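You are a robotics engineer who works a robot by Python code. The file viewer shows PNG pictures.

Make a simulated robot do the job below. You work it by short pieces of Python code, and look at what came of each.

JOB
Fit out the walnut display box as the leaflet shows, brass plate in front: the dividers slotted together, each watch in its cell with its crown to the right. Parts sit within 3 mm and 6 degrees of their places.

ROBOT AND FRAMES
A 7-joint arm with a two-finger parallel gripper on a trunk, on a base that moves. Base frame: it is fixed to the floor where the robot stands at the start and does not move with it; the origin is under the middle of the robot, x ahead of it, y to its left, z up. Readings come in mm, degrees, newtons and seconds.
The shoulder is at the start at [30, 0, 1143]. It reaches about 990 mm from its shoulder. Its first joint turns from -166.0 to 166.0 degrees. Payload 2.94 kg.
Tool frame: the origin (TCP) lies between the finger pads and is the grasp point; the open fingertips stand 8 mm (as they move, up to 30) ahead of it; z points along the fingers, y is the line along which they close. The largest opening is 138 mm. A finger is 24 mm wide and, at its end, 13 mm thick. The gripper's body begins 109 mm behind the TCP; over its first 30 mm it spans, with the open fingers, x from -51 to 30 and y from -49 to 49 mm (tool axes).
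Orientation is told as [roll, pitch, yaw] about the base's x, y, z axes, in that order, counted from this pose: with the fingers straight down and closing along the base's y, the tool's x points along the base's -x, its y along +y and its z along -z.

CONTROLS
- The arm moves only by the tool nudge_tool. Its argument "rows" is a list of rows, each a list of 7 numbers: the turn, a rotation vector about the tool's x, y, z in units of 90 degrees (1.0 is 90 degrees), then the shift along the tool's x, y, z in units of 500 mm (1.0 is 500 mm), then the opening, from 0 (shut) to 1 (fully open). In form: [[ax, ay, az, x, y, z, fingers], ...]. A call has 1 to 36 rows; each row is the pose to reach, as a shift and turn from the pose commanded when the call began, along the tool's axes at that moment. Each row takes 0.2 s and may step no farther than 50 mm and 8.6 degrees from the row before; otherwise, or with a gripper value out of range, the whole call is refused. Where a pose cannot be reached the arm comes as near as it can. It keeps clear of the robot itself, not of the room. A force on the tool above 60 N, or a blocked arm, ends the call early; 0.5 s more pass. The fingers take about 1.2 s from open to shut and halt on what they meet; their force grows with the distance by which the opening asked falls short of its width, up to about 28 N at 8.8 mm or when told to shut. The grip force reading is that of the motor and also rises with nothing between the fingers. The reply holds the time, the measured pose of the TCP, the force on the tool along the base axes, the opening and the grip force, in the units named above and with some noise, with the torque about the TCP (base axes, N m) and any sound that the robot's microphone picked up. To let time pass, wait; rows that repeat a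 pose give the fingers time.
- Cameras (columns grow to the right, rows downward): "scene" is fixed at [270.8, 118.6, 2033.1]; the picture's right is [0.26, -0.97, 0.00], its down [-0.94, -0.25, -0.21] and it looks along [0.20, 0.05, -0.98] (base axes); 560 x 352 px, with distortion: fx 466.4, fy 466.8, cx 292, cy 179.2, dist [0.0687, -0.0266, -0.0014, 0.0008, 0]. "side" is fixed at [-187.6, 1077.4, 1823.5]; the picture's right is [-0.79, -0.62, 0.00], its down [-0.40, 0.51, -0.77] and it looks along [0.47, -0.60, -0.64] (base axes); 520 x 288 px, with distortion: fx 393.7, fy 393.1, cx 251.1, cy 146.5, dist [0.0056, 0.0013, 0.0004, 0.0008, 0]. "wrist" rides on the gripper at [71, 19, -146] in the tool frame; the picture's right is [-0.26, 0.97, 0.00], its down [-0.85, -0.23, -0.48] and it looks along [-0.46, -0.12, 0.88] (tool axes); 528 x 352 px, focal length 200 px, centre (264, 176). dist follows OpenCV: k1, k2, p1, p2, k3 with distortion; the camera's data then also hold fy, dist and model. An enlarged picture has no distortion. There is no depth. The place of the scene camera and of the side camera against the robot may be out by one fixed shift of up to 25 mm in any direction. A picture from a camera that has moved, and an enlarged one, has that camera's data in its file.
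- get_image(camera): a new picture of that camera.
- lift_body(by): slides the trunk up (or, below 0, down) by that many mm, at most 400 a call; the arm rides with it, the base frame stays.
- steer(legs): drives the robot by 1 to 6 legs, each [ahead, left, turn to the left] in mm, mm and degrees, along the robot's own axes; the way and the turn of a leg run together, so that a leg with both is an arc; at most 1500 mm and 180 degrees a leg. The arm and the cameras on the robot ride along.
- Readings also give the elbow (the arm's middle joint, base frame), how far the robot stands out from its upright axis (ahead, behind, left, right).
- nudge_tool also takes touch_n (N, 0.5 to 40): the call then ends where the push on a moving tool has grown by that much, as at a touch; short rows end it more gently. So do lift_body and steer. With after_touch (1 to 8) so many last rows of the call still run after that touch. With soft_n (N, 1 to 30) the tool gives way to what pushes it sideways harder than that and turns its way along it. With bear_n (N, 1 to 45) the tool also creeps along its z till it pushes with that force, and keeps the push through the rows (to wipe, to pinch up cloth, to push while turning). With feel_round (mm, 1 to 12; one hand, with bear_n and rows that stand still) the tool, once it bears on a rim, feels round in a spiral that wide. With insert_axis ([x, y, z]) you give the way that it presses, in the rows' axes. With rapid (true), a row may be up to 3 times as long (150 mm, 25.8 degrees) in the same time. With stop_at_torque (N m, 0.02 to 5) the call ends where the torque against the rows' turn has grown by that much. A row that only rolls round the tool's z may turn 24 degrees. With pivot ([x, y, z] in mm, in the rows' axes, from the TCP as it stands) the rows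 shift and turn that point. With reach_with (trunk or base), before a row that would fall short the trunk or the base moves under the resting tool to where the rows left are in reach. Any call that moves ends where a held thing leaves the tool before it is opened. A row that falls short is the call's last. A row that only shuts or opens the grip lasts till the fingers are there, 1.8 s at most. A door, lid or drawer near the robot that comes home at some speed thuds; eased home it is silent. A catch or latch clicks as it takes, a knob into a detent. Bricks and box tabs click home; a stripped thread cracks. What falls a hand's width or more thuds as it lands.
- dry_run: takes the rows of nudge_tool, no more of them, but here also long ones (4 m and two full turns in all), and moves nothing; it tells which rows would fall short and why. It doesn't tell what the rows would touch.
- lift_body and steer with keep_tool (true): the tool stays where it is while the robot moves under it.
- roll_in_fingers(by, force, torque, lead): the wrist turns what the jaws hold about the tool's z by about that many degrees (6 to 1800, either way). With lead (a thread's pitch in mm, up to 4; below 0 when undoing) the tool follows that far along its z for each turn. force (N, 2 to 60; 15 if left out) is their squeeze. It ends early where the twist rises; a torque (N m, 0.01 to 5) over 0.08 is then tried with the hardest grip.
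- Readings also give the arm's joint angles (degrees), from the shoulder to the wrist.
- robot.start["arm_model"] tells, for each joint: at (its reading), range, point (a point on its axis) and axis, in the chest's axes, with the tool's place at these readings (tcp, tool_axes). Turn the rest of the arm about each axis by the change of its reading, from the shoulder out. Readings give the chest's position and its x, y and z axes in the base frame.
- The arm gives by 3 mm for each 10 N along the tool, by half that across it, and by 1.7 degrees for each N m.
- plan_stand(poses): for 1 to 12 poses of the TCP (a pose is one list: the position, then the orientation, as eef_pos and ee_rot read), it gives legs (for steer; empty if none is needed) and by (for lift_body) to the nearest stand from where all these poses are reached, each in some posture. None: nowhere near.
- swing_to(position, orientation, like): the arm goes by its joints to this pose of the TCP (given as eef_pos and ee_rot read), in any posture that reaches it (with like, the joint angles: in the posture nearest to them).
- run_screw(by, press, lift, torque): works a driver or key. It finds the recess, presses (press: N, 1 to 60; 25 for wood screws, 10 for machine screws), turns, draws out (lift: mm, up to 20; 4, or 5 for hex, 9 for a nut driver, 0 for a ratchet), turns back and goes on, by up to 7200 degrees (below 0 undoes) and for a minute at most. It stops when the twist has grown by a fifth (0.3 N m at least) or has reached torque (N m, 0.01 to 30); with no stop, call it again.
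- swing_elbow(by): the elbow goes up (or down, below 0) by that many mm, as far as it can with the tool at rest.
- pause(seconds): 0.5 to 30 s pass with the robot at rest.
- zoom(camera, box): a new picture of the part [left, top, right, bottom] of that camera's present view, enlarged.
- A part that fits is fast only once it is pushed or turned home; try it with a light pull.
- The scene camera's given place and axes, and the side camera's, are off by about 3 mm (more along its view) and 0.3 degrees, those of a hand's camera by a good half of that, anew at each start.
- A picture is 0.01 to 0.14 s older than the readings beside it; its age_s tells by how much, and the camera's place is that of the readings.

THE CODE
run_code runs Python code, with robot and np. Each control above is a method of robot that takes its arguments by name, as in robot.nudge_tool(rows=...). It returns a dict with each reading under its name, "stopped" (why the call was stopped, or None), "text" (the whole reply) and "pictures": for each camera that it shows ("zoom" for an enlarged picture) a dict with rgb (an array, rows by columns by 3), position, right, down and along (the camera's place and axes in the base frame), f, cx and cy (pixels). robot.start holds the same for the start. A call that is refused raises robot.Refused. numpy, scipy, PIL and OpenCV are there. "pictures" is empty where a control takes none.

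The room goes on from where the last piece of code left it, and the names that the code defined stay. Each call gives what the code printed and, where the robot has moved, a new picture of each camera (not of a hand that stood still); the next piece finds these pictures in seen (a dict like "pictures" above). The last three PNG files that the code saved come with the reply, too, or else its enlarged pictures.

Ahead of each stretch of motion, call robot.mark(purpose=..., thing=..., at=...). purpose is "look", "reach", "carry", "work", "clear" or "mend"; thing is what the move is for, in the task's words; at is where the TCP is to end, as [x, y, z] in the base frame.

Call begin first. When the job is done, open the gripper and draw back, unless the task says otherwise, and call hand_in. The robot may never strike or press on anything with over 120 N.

Request:
begin()

```text
The code runs in /workdir/runs/start0.
t: 0.0
eef_pos: [413.6, -222.5, 1091.2]
ee_rot: [0.0, 0.0, -0.1]
force: [0.4, -0.2, -0.5]
torque: [0.04, -0.02, -0.02]
gripper_width: 137.8
grasp_force: 0.1
joint angles: [37.0, 12.9, 7.9, 103.4, -2.0, 63.8, -28.5]
elbow: [124.6, -65.6, 1487.5]
trunk travel left (down, up): [-363.0, 91.0]
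robot x, y, heading: [1.3, 1.1, -0.0]
stands out: [463.0, 283.0, 283.0, 315.0]
chest position: [-0.5, 1.1, 1142.9]
chest axes: [[1.0, 0.0, 0.0], [0.0, 1.0, 0.0], [0.0, 0.0, 1.0]]
at 0 s; pictures: scene, wrist, side
```

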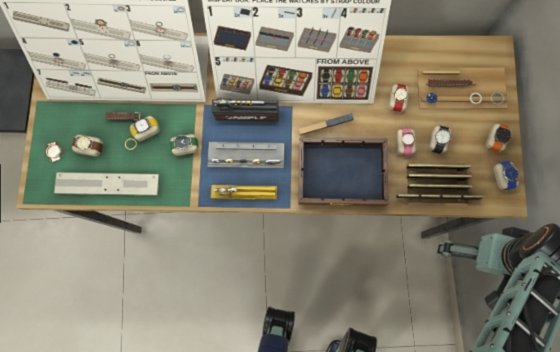

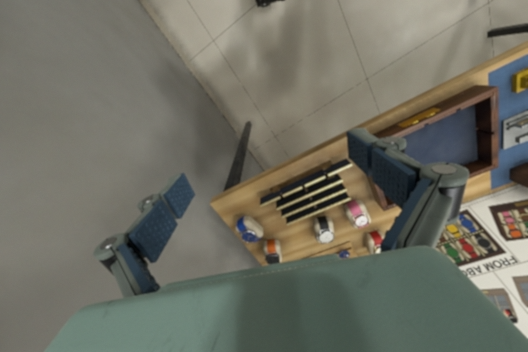

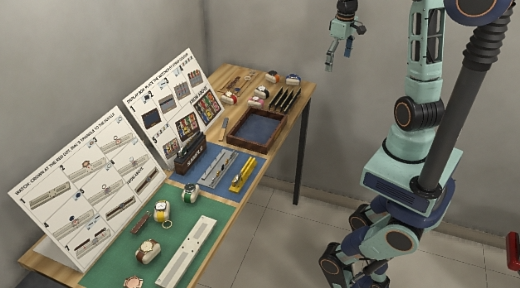

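```python
from PIL import Image
import cv2
print(robot.start.keys())
print(robot.start['arm_model'])
for k,p in robot.start['pictures'].items():
    print(k,{a:b for a,b in p.items() if a!='rgb'})
def Z(cam,box,name=None):
    r=robot.zoom(camera=cam,box=box); p=r['pictures']['zoom']
    if name: Image.fromarray(p['rgb']).save(name)
    return p
p=Z('scene',[200,0,390,110],'a.png'); print(p['rgb'].shape,{a:b for a,b in p.items() if a!='rgb'})
p=Z('scene',[305,55,385,105],'b.png')
p=Z('scene',[285,60,535,220],'c.png')
```

```text
dict_keys(['stopped', 'text', 't', 'eef_pos', 'ee_rot', 'force', 'torque', 'gripper_width', 'grasp_force', 'joint angles', 'elbow', 'trunk travel left (down, up)', 'robot x, y, heading', 'stands out', 'chest position', 'chest axes', 'pictures', 'arm_model'])
{'at': [36.98, 12.92, 7.85, 103.42, -1.96, 63.8, -28.46], 'range': [[-164.0, 164.0], [-84.0, 118.0], [-147.0, 147.0], [2.0, 147.0], [-164.0, 164.0], [-115.0, 115.0], [-172.0, 172.0]], 'point': [[30.0, 0.0, -140.0], [30.0, 0.0, 0.0], [49.3, -14.5, 105.3], [123.5, -64.6, 343.3], [224.5, -120.7, 324.5], [412.3, -222.5, 219.4], [412.2, -222.5, 149.4]], 'axis': [[0.0, 0.0, -1.0], [0.6016, 0.7988, 0.0], [0.1786, -0.1345, 0.9747], [0.4896, 0.8714, 0.0305], [0.7887, -0.4277, -0.4416], [0.4766, 0.8791, -0.0001], [-0.0001, -0.0001, -1.0]], 'slides': [False, False, False, False, False, False, False], 'tcp': [412.2, -222.5, -52.6], 'tool_axes': [[-1.0, 0.0001, 0.0001], [0.0001, 1.0, -0.0001], [-0.0001, -0.0001, -1.0]]}
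scene {'position': array([ 270.8,  118.6, 2033.1]), 'right': array([ 0.2606, -0.9655,  0.    ]), 'down': array([-0.9439, -0.2547, -0.2101]), 'along': array([ 0.2028,  0.0547, -0.9777]), 'f': 466.4, 'cx': 292.0, 'cy': 179.2, 'fy': 466.8, 'dist': array([ 0.0687, -0.0266, -0.0014,  0.0008,  0.    ]), 'model': 'radial', 'age_s': 0.121}
wrist {'position': array([ 342. , -205.2, 1235.1]), 'right': array([ 0.2622,  0.9651, -0.001 ]), 'down': array([ 0.8489, -0.2301,  0.4757]), 'along': array([ 0.4589, -0.1256, -0.8795]), 'f': 200.5, 'cx': 264.0, 'cy': 176.0, 'age_s': 0.091}
side {'position': array([-187.6, 1077.4, 1823.5]), 'right': array([-0.7858, -0.6185,  0.    ]), 'down': array([-0.3983,  0.5061, -0.765 ]), 'along': array([ 0.4731, -0.6011, -0.644 ]), 'f': 393.7, 'cx': 251.1, 'cy': 146.5, 'fy': 393.1, 'dist': array([0.0056, 0.0013, 0.0004, 0.0008, 0.    ]), 'model': 'radial', 'age_s': 0.103}
(350, 560, 3) {'position': array([ 270.8,  118.6, 2033.1]), 'right': array([ 0.2606, -0.9655,  0.    ]), 'down': array([-0.9439, -0.2547, -0.2101]), 'along': array([ 0.2028,  0.0547, -0.9777]), 'f': 1381.1, 'cx': 271.4, 'cy': 529.4, 'age_s': 0.121}
at 0 s; pictures: a.png, b.png, c.png
```

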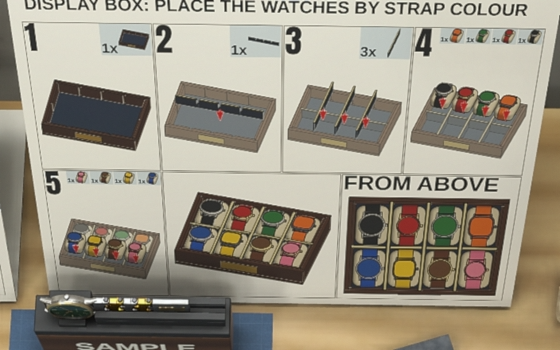

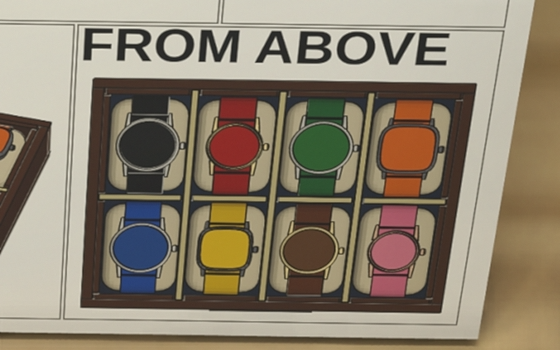

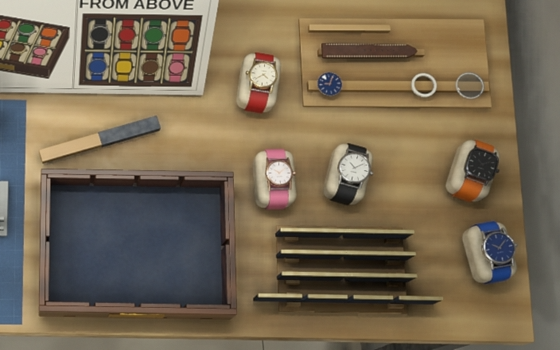

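```python
p=Z('scene',[205,0,300,60],'a.png')
p=Z('scene',[290,0,385,60],'b.png')
p=Z('scene',[205,52,320,110],'c.png')
```

```text
at 0 s; pictures: a.png, b.png, c.png
```

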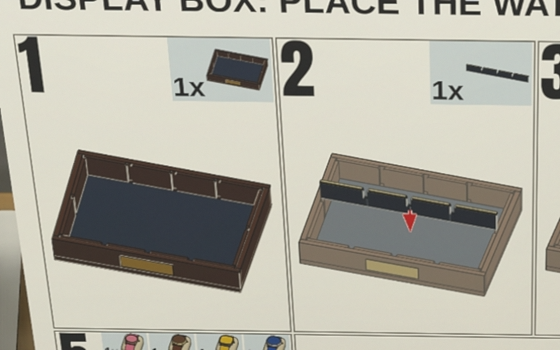

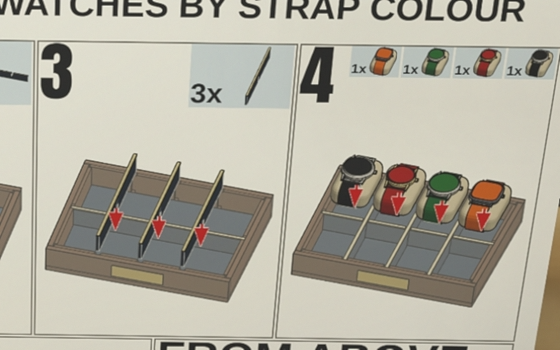

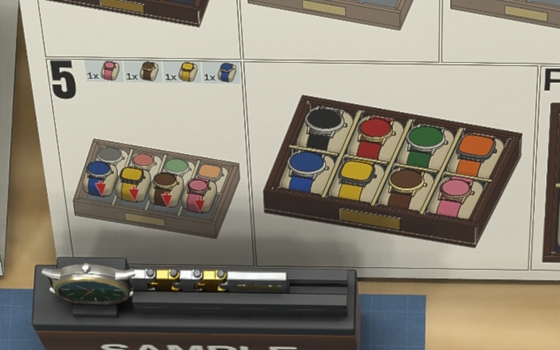

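```python
p=Z('scene',[290,135,400,210],'a.png')
p=Z('scene',[390,150,490,212],'b.png')
p=Z('scene',[30,95,210,205],'c.png')
```

```text
at 0 s; pictures: a.png, b.png, c.png
```

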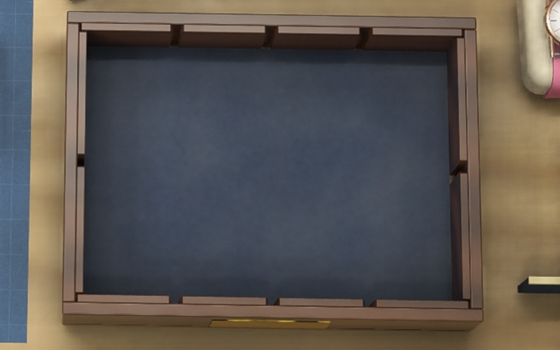

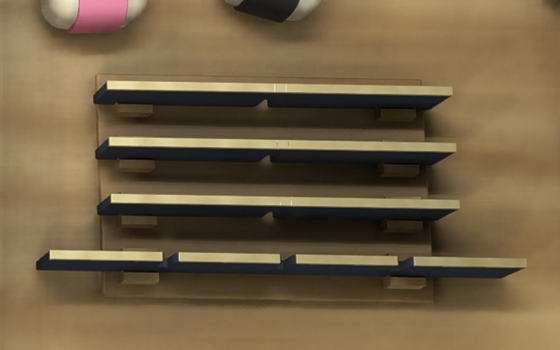

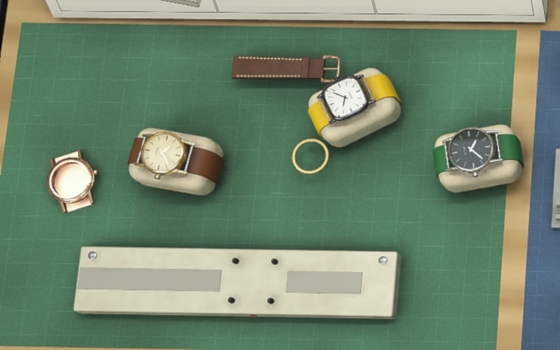

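```python
p=Z('side',[215,100,305,155],'a.png')
p=Z('side',[240,65,320,120],'b.png')
p=Z('side',[115,175,225,275],'c.png')
```

```text
at 0 s; pictures: a.png, b.png, c.png
```

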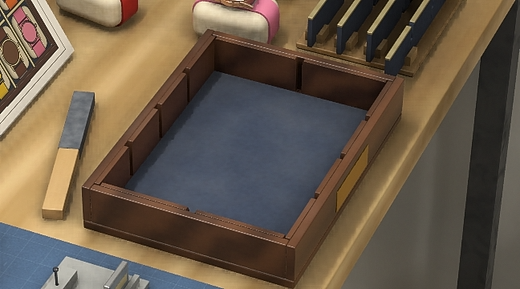

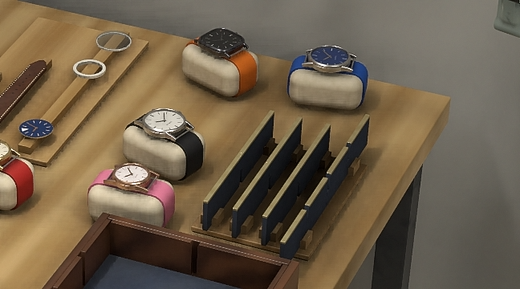

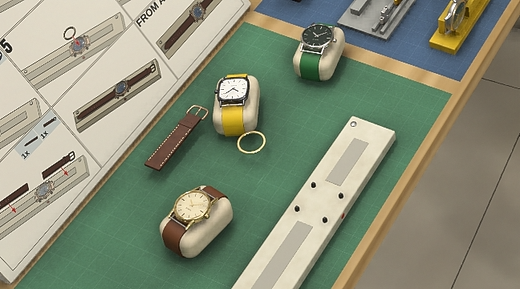

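```python
def ray(p,u,v):
    if 'dist' in p:
        K=np.array([[p['f'],0,p['cx']],[0,p.get('fy',p['f']),p['cy']],[0,0,1]])
        x,y=cv2.undistortPoints(np.array([[[u,v]]],float),K,np.array(p['dist']))[0,0]
    else:
        x,y=(u-p['cx'])/p['f'],(v-p['cy'])/p['f']
    d=np.array(p['along'])+x*np.array(p['right'])+y*np.array(p['down'])
    return np.array(p['position'],float),d/np.linalg.norm(d)
def onz(p,u,v,z):
    o,d=ray(p,u,v); return o+d*(z-o[2])/d[2]
def proj(p,P):
    P=np.atleast_2d(np.array(P,float))-p['position']
    z=P@p['along']; x=P@p['right']/z; y=P@p['down']/z
    if 'dist' in p:
        k1,k2,p1,p2,k3=p['dist']; r2=x*x+y*y; s=1+k1*r2+k2*r2*r2+k3*r2**3
        x,y=x*s+2*p1*x*y+p2*(r2+2*x*x),y*s+p1*(r2+2*y*y)+2*p2*x*y
    return np.stack([p['cx']+p['f']*x,p['cy']+p.get('fy',p['f'])*y],1)
def tri(obs):
    A=np.zeros((3,3));b=np.zeros(3);rs=[]
    for p,u,v in obs:
        o,d=ray(p,u,v);M=np.eye(3)-np.outer(d,d);A+=M;b+=M@o;rs.append((o,M))
    X=np.linalg.solve(A,b)
    return X,[round(float(np.linalg.norm(M@(X-o))),2) for o,M in rs]
def big(p,name,s=2,box=None):
    im=p['rgb']
    if box is not None: im=im[box[1]:box[3],box[0]:box[2]]
    Image.fromarray(cv2.resize(im,None,fx=s,fy=s,interpolation=cv2.INTER_CUBIC)).save(name)
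def Zavg(cam,box,n=4):
    ps=[Z(cam,box) for i in range(n)]
    p=dict(ps[0]); p['rgb']=np.mean([q['rgb'].astype(float) for q in ps],0).round().astype(np.uint8)
    return p
np.set_printoptions(precision=2,suppress=True)
sb=Zavg('scene',[292,135,402,210]); db=Zavg('side',[215,102,305,156])
big(sb,'a.png');big(db,'b.png')
print(sb['rgb'].shape,db['rgb'].shape)
```

```text
(350, 560, 3) (289, 520, 3)
at 0 s; pictures: a.png, b.png
```

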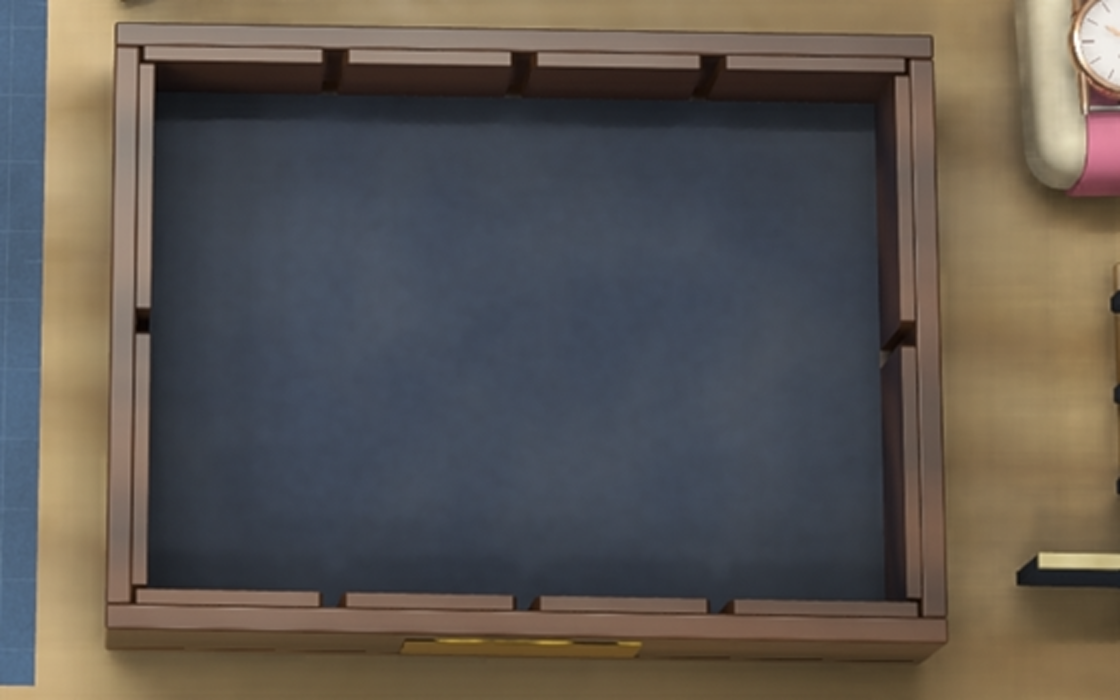

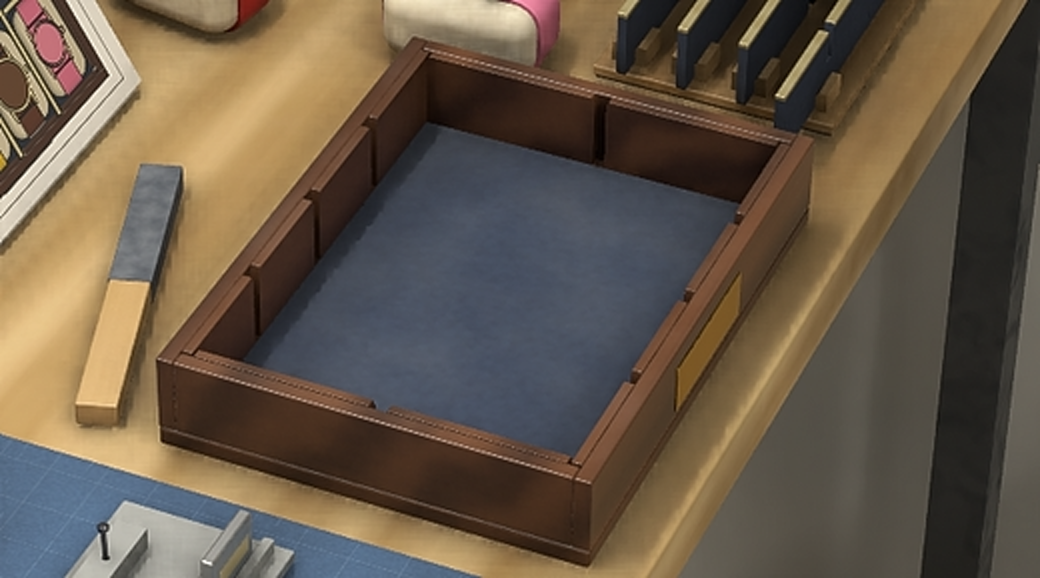

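```python
def T2(pa,a,pb,b,s=2): 
    f=lambda q:((q[0]+0.5)/s-0.5,(q[1]+0.5)/s-0.5)
    return tri([(pa,*f(a)),(pb,*f(b))])
C={}
for n,a,b in [('BL',(116,23),(157,360)),('BR',(933,36),(414,36)),('FR',(947,642),(812,139)),('FL',(106,627),(591,483)),('FLb',(106,648),(588,566)),('FRb',(922,662),(807,219)),('floorBR',(875,103),(428,122))]:
    C[n],e=T2(sb,a,db,b);print(n,C[n],e)
for a,b in [('BL','BR'),('FL','FR'),('FL','BL'),('FR','BR')]:
    d=C[b]-C[a];print(a,b,np.linalg.norm(d),np.degrees(np.arctan2(d[1],d[0])))
sr=Zavg('scene',[392,150,488,210]); dr=Zavg('side',[245,72,332,120])
big(sr,'a.png');big(dr,'b.png')
wz=Zavg('wrist',[240,70,510,250]); big(wz,'c.png')
```

```text
BL [626.61 195.89 870.4 ] [2.95, 2.95]
BR [681.78 -24.5  871.51] [2.9, 2.9]
FR [516.73 -65.44 871.07] [3.18, 3.18]
FL [461.21 154.56 871.22] [2.83, 2.83]
FLb [461.74 154.15 831.96] [2.72, 2.72]
FRb [517.33 -66.38 831.72] [2.84, 2.84]
floorBR [669.13 -17.05 839.23] [2.6, 2.6]
BL BR 227.18556797031835 -75.94576082629503
FL FR 226.893885018254 -75.83660930919535
FL BL 170.4890876788382 14.029552780261781
FR BR 170.05583937630067 13.931966344698377
at 0 s; pictures: a.png, b.png, c.png
```

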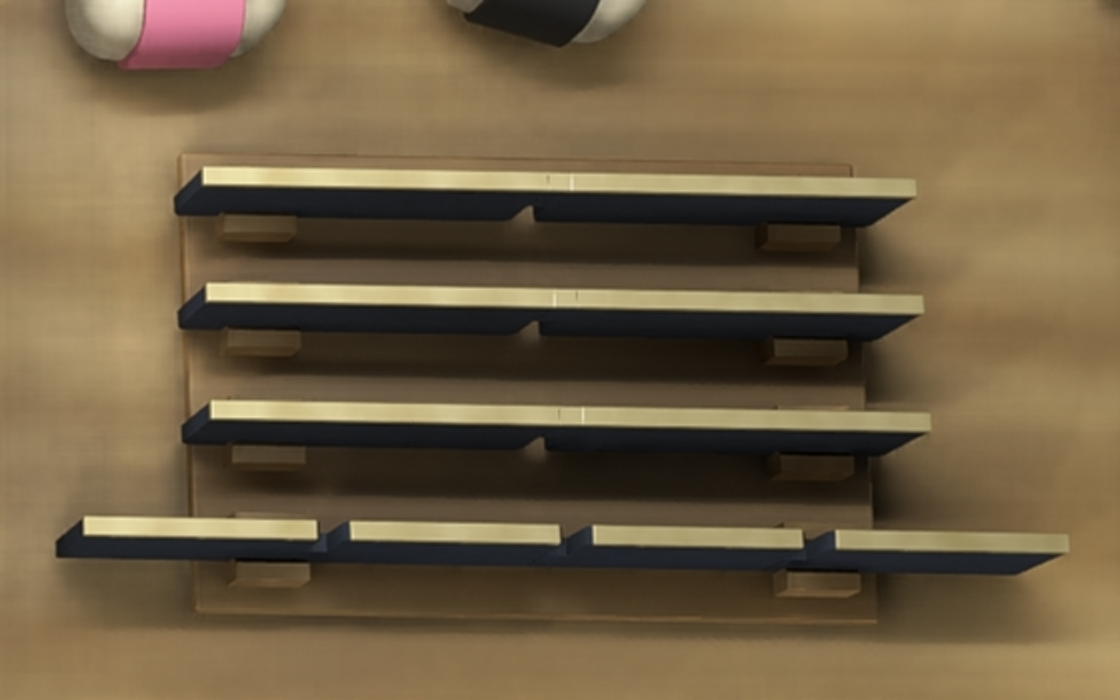

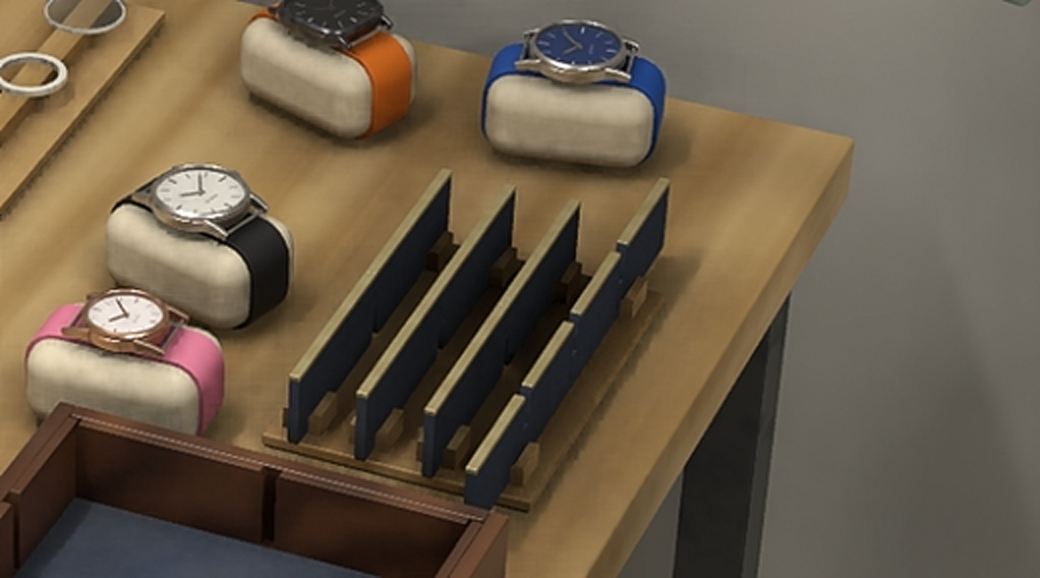

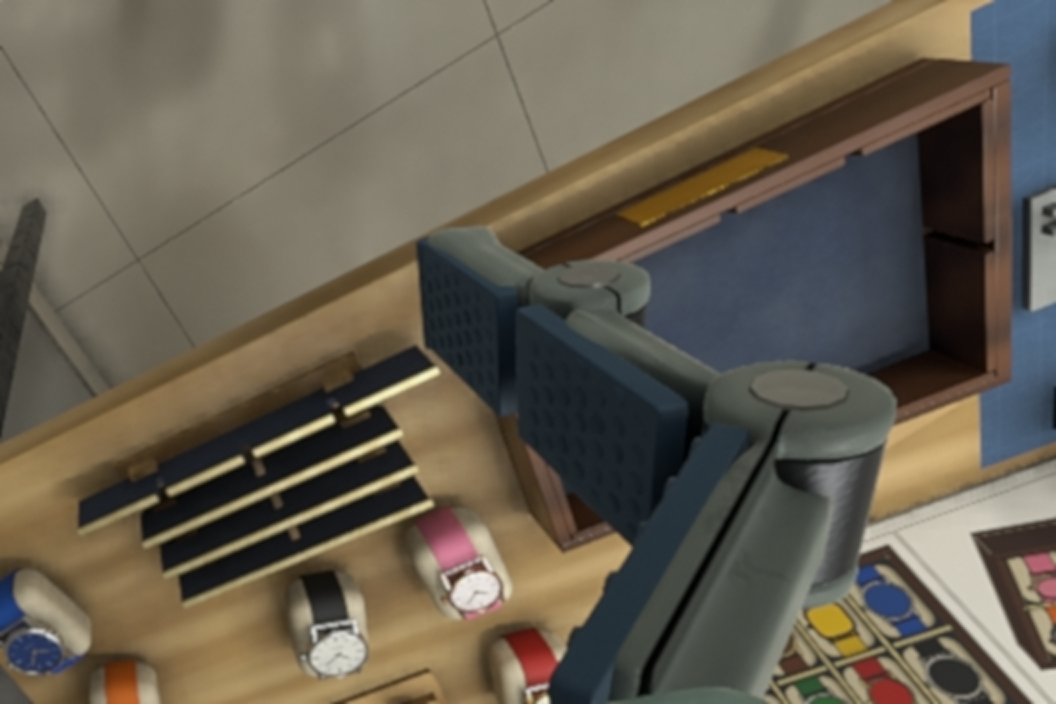

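```python
D={}
obs={'Ll':((84,525),(472,472),(437,371)),'Lr':((1069,544),(664,180),(80,531)),
's1l':((211,409),(430,411),(402,434)),'s1r':((930,422),(576,202),(144,545)),
's2l':((207,291),(361,394),(416,469)),'s2r':((923,304),(511,187),(163,574)),
's3l':((204,175),(294,378),(431,504)),'s3r':((915,188),(446,170),(184,603))}
W={}
for n,(a,b,w) in obs.items():
    D[n],e=T2(sr,a,dr,b);print(n,D[n],e);W[n]=(D[n],w)
for k in ['L','s1','s2','s3']:
    d=D[k+'r']-D[k+'l'];print(k,np.linalg.norm(d),np.degrees(np.arctan2(d[1],d[0])),(D[k+'r']+D[k+'l'])/2)
for n,w in [('FL',(1009,65)),('BL',(1011,381)),('BR',(563,550)),('FLb',(925,59))]: W[n]=(C[n],w)
from scipy.optimize import least_squares
hf=lambda q,s=2:np.array([(q[0]+0.5)/s-0.5,(q[1]+0.5)/s-0.5])
def res(s): return np.concatenate([proj(wz,P+s)[0]-hf(w) for P,w in W.values()])
r=least_squares(res,np.zeros(3));print(r.x,r.fun.reshape(-1,2),wz['f'])
```

```text
Ll [545.78 -85.74 866.17] [2.51, 2.51]
Lr [ 597.68 -292.29  866.64] [3.06, 3.06]
s1l [ 578.09 -106.62  867.21] [2.81, 2.81]
s1r [ 616.25 -258.65  866.06] [2.69, 2.69]
s2l [ 603.78 -100.22  867.11] [2.93, 2.93]
s2r [ 641.9  -252.39  865.94] [2.74, 2.74]
s3l [629.33 -94.23 866.53] [2.9, 2.9]
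s3r [ 667.07 -245.37  867.24] [3.06, 3.06]
L 212.97686714635378 -75.89495488422017 [ 571.73 -189.02  866.41]
s1 156.75558503246208 -75.91005275093264 [ 597.17 -182.64  866.63]
s2 156.87091287344413 -75.9364449363842 [ 622.84 -176.31  866.52]
s3 155.7836273646114 -75.9830318028757 [ 648.2  -169.8   866.89]
[8.37 6.15 1.35] [[ 0.29 -0.87]
 [-0.2   0.88]
 [ 0.18 -1.02]
 [-0.23 -0.12]
 [ 0.94 -0.34]
 [ 0.34  0.76]
 [ 0.29 -0.83]
 [ 0.08  1.32]
 [ 0.42 -0.44]
 [-0.71 -0.31]
 [ 0.09  1.71]
 [-1.33 -0.18]] 392.1
at 0 s; pictures: none, as the robot has not moved
```

```python
w1=Zavg('scene',[385,115,465,165]); big(w1,'a.png')
w2=Zavg('scene',[455,118,555,196]); big(w2,'b.png')
w3=Zavg('scene',[365,72,445,122]); big(w3,'c.png')
```

```text
at 0 s; pictures: a.png, b.png, c.png
```

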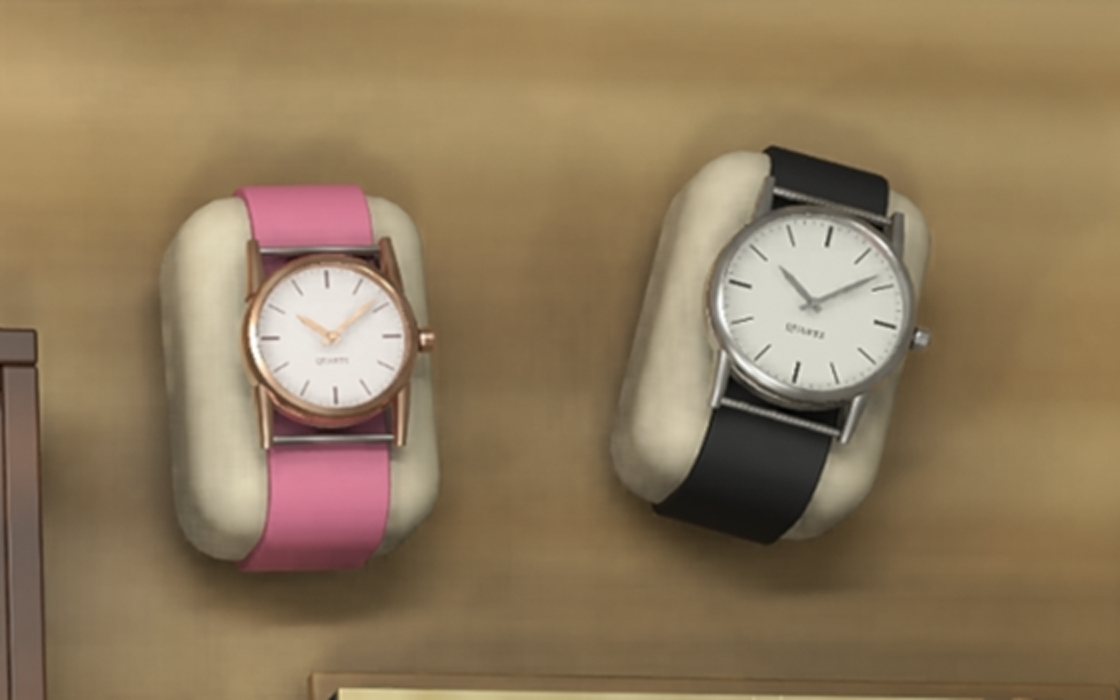

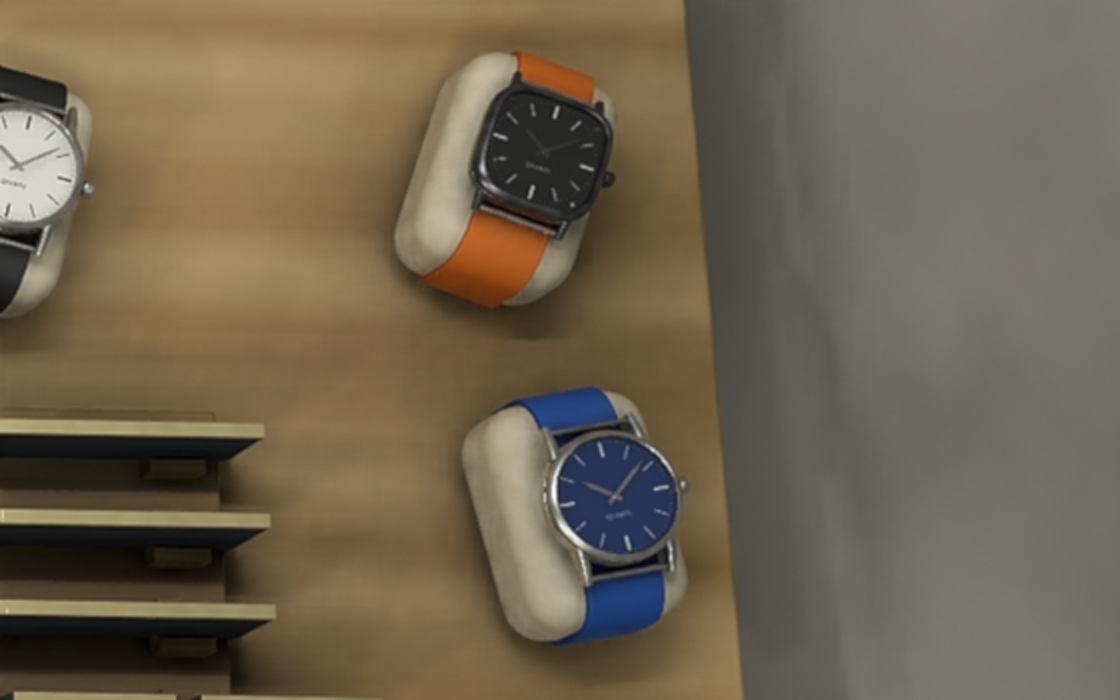

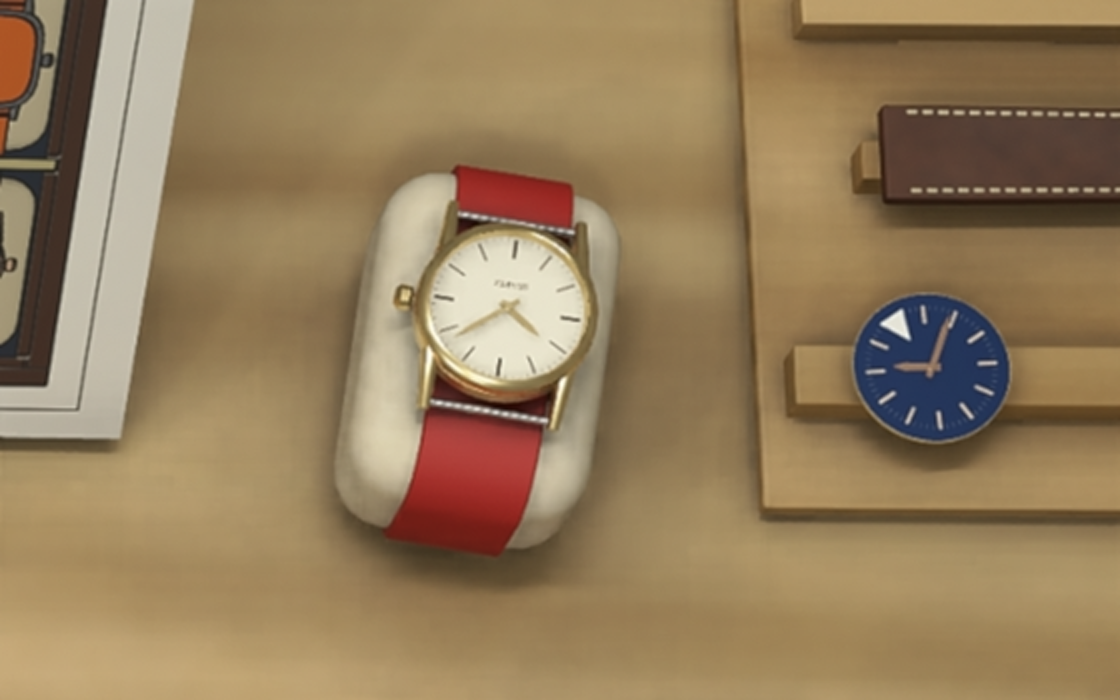

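```python
w4=Zavg('scene',[120,110,205,163]); big(w4,'a.png')
w5=Zavg('scene',[45,120,125,170]); big(w5,'b.png')
d4=Zavg('side',[135,178,215,228]); big(d4,'c.png')
```

```text
at 0 s; pictures: a.png, b.png, c.png
```

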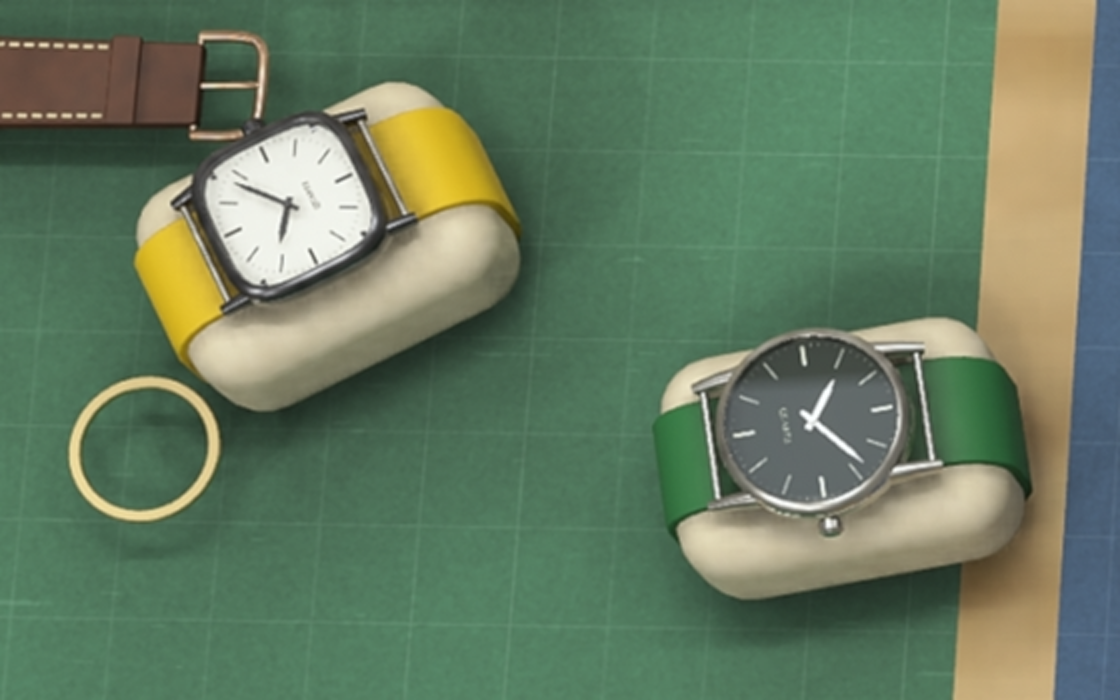

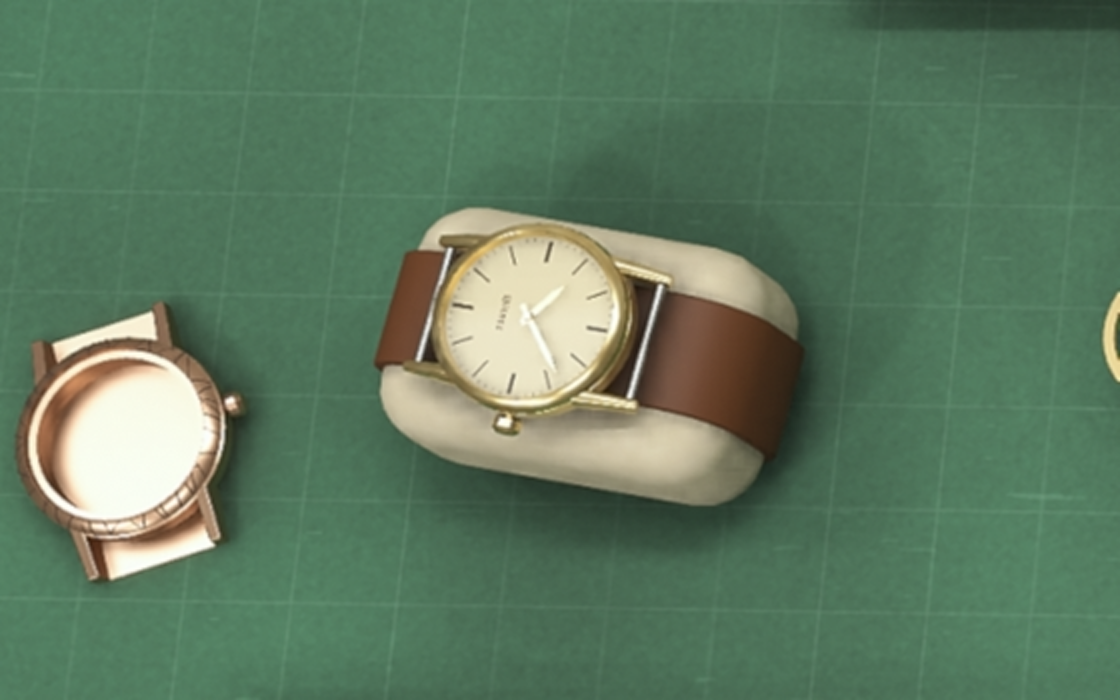

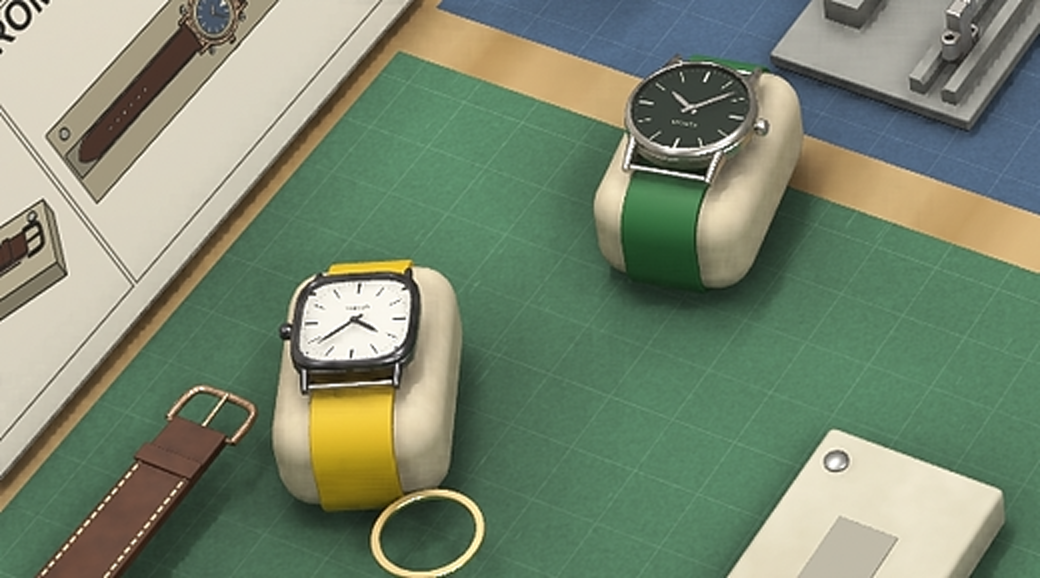

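```python
d5=Zavg('side',[110,228,190,272]); big(d5,'a.png')
d3=Zavg('side',[210,78,280,117]); big(d3,'b.png')
d2=Zavg('side',[252,62,312,95]); big(d2,'c.png')
```

```text
at 0 s; pictures: a.png, b.png, c.png
```

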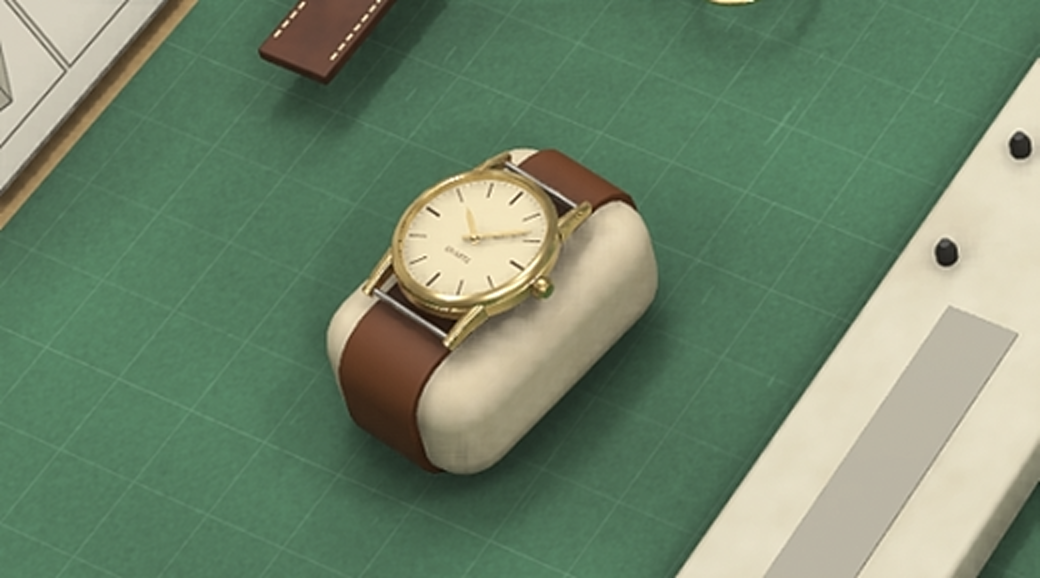

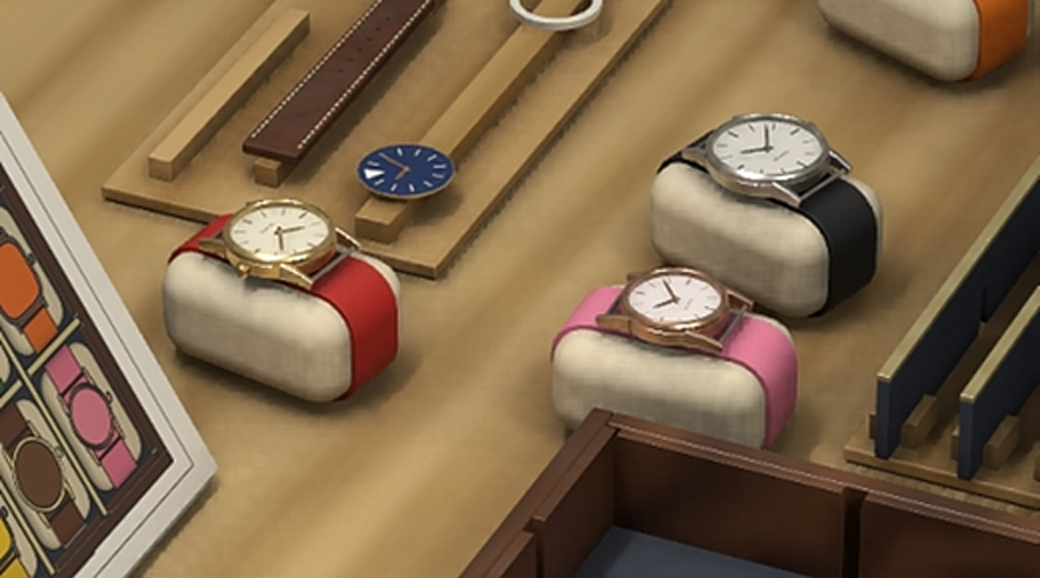

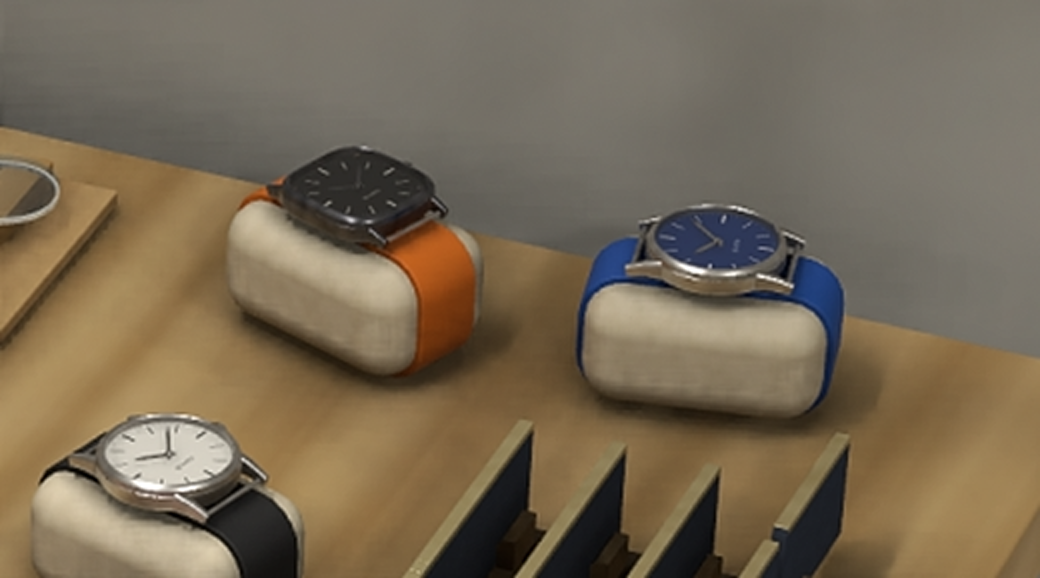

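```python
WO={'pink':(w1,(331,337),(326,279),(335,395),(392,336),(270,338),d3,(675,299)),
'black':(w1,(813,304),(829,236),(797,372),(885,324),(740,284),d3,(768,147)),
'orange':(w2,(544,151),(556,112),(531,192),(587,168),(500,137),d2,(359,185)),
'blue':(w2,(614,497),(600,451),(628,543),(661,489),(567,505),d2,(718,240)),
'red':(w3,(507,308),(499,367),(515,249),(444,298),(570,319),d3,(280,231)),
'yellow':(w4,(289,205),(233,232),(343,178),(264,154),(313,256),d4,(356,320)),
'green':(w4,(812,421),(881,409),(744,434),(822,486),(803,356),d4,(691,108)),
'brown':(w5,(529,318),(597,329),(463,306),(511,383),(549,252),d5,(475,238))}
WP={}
for n,(p,c,h12,h6,h3,h9,q,cq) in WO.items():
    X,e=T2(p,c,q,cq)
    P=[onz(p,*hf(h),X[2]) for h in (h12,h6,h3,h9)]
    a=P[0]-P[1];b=P[2]-P[3]
    a12=np.degrees(np.arctan2(a[1],a[0]));a3=np.degrees(np.arctan2(b[1],b[0]))
    ang=a12+((a3+90-a12+180)%360-180)/2
    WP[n]=(X,ang)
    print(n,X,e,'12 dir',round(a12,1),round(a3+90,1),np.linalg.norm(a).round(1))
def cushion_pts(L,Wd,H,r):
    pts=[]
    for sx in(-1,1):
      for sy in(-1,1):
        for sz in(-1,1):
          for th in np.linspace(0,np.pi/2,7):
            for ph in np.linspace(0,np.pi/2,7):
              pts.append([sx*(L/2-r+r*np.cos(th)*np.cos(ph)),sy*(Wd/2-r+r*np.cos(th)*np.sin(ph)),H/2+sz*(H/2-r+r*np.sin(th))])
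    return np.array(pts)
def Rz(a):
    a=np.radians(a);return np.array([[np.cos(a),-np.sin(a),0],[np.sin(a),np.cos(a),0],[0,0,1]])
def ov(n,L,Wd,H,r,dz):
    p,c,h12,h6,h3,h9,q,cq=WO[n];X,ang=WP[n];out=[]
    for pp,cc in((p,c),(q,cq)):
        Xo=onz(pp,*hf(cc),X[2])
        P=cushion_pts(L,Wd,H,r)@Rz(ang).T+Xo-[0,0,dz]
        uv=(proj(pp,P)+0.5)*2-0.5
        im=cv2.resize(pp['rgb'],None,fx=2,fy=2,interpolation=cv2.INTER_CUBIC)
        cv2.polylines(im,[cv2.convexHull((uv*16).astype(np.int32))],True,(255,0,255),1,cv2.LINE_AA,4)
        im=cv2.copyMakeBorder(im,300,300,300,300,0)
        out.append(im[cc[1]+300-200:cc[1]+300+280,cc[0]+300-260:cc[0]+300+300])
    return np.hstack(out)
Image.fromarray(np.vstack([ov('brown',62,42,32,10,42),ov('blue',62,42,32,10,42)])).save('a.png')
Image.fromarray(np.vstack([ov('red',62,42,32,10,42),ov('yellow',62,42,32,10,42)])).save('b.png')
```

```text
pink [692.68 -76.28 877.33] [2.97, 2.97] 12 dir 16.4 16.1 22.2
black [ 721.85 -160.53  877.66] [2.95, 2.95] 12 dir -1.2 -1.2 27.2
orange [ 764.95 -304.49  877.63] [2.57, 2.57] 12 dir -6.4 -6.0 25.6
blue [ 669.76 -340.35  878.13] [2.7, 2.7] 12 dir 26.4 24.8 26.9
red [808.07 -31.8  877.51] [3.1, 3.1] 12 dir -174.9 185.0 24.0
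yellow [550.09 597.69 875.03] [3.5, 3.5] 12 dir 133.2 132.8 23.7
green [534.5  484.14 876.03] [3.42, 3.42] 12 dir -64.0 -64.1 27.0
brown [467.04 726.25 874.1 ] [3.7, 3.7] 12 dir -84.9 -85.4 25.4
at 0 s; pictures: a.png, b.png
```

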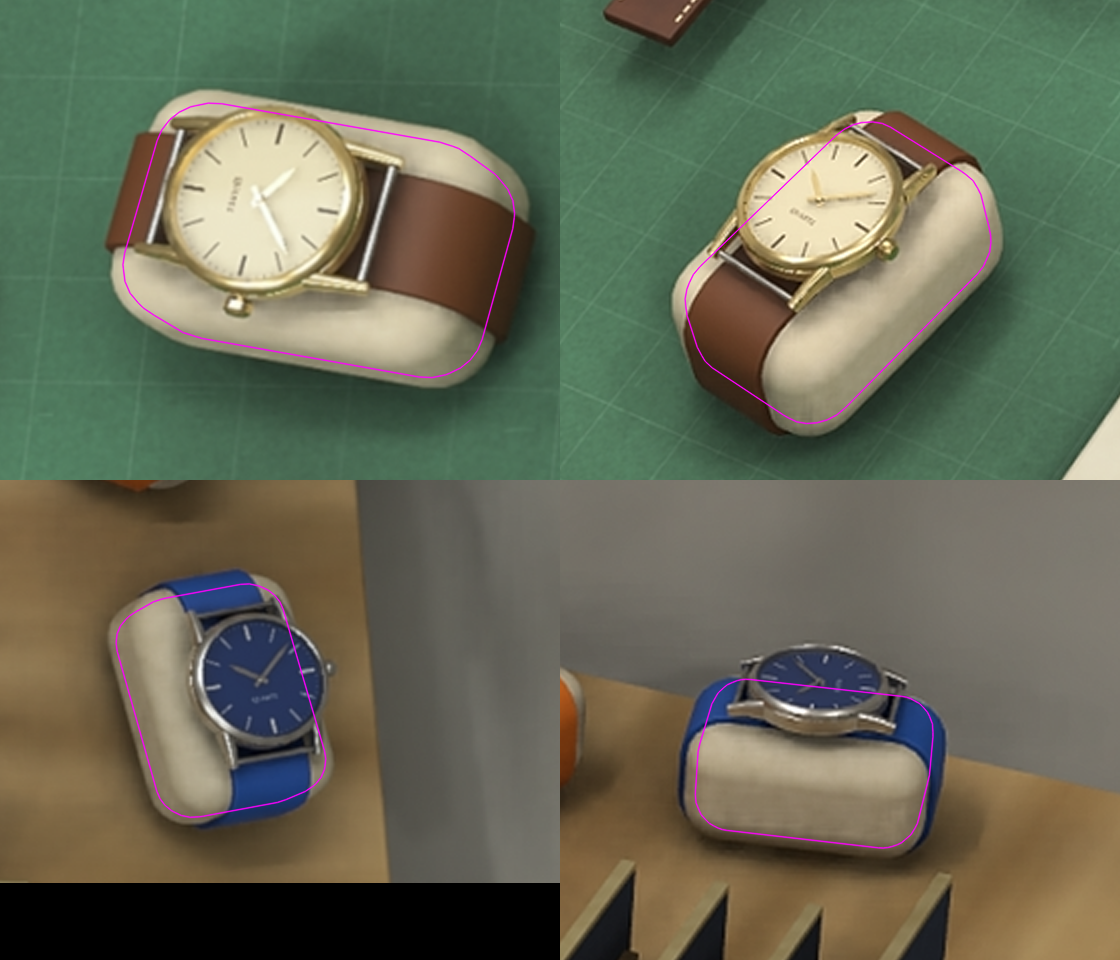

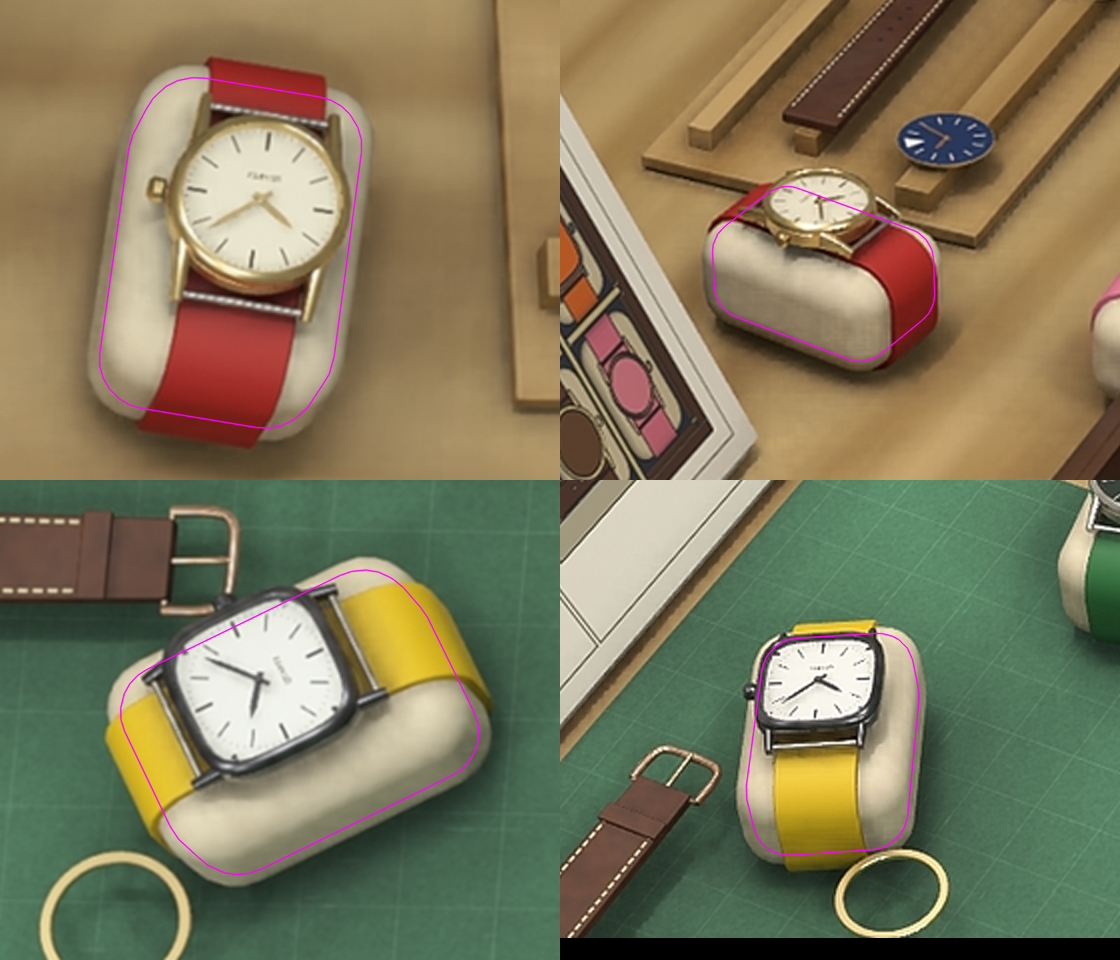

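```python
a=(67,46,36,11.5,44)
Image.fromarray(np.vstack([ov('brown',*a),ov('blue',*a)])).save('a.png')
Image.fromarray(np.vstack([ov('red',*a),ov('yellow',*a)])).save('b.png')
# box frame from scene only
A0=14.05
cs=[onz(sb,*hf(q),871) for q in [(116,23),(933,36),(947,642),(106,627)]]
B0=np.mean(cs,0)
for i,j in[(0,1),(3,2),(3,0),(2,1)]:
    d=cs[j]-cs[i];print(np.linalg.norm(d),np.degrees(np.arctan2(d[1],d[0])))
def uv(P,B=None,A=None):
    B=B0 if B is None else B;A=A0 if A is None else A
    d=Rz(-A)@(np.array(P)-B);return np.array([-d[1],d[0],P[2]])
print(B0,[uv(c) for c in cs])
def ortho(p,Cc,A,z,w,h,s):
    us=(np.arange(int(w*s))+0.5)/s-w/2;vs=h/2-(np.arange(int(h*s))+0.5)/s
    U,V=np.meshgrid(us,vs);R=Rz(A)
    P=np.array([Cc[0],Cc[1],z])+V.reshape(-1,1)*R[:,0]-U.reshape(-1,1)*R[:,1]
    q=proj(p,P).astype(np.float32)
    return cv2.remap(p['rgb'],q[:,0].reshape(U.shape),q[:,1].reshape(U.shape),cv2.INTER_CUBIC)
Image.fromarray(ortho(sb,B0,A0,871,240,180,5)).save('c.png')
```

```text
227.1281327906955 -75.84577423341105
226.8970549779271 -75.92929175123041
170.06337029710534 14.005140564661424
170.39486458211516 13.9276485242585
[568.88  63.75 871.  ] [array([-113.44,   84.91,  871.  ]), array([113.69,  85.32, 871.  ]), array([113.32, -85.07, 871.  ]), array([-113.57,  -85.16,  871.  ])]
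at 0 s; pictures: a.png, b.png, c.png
```

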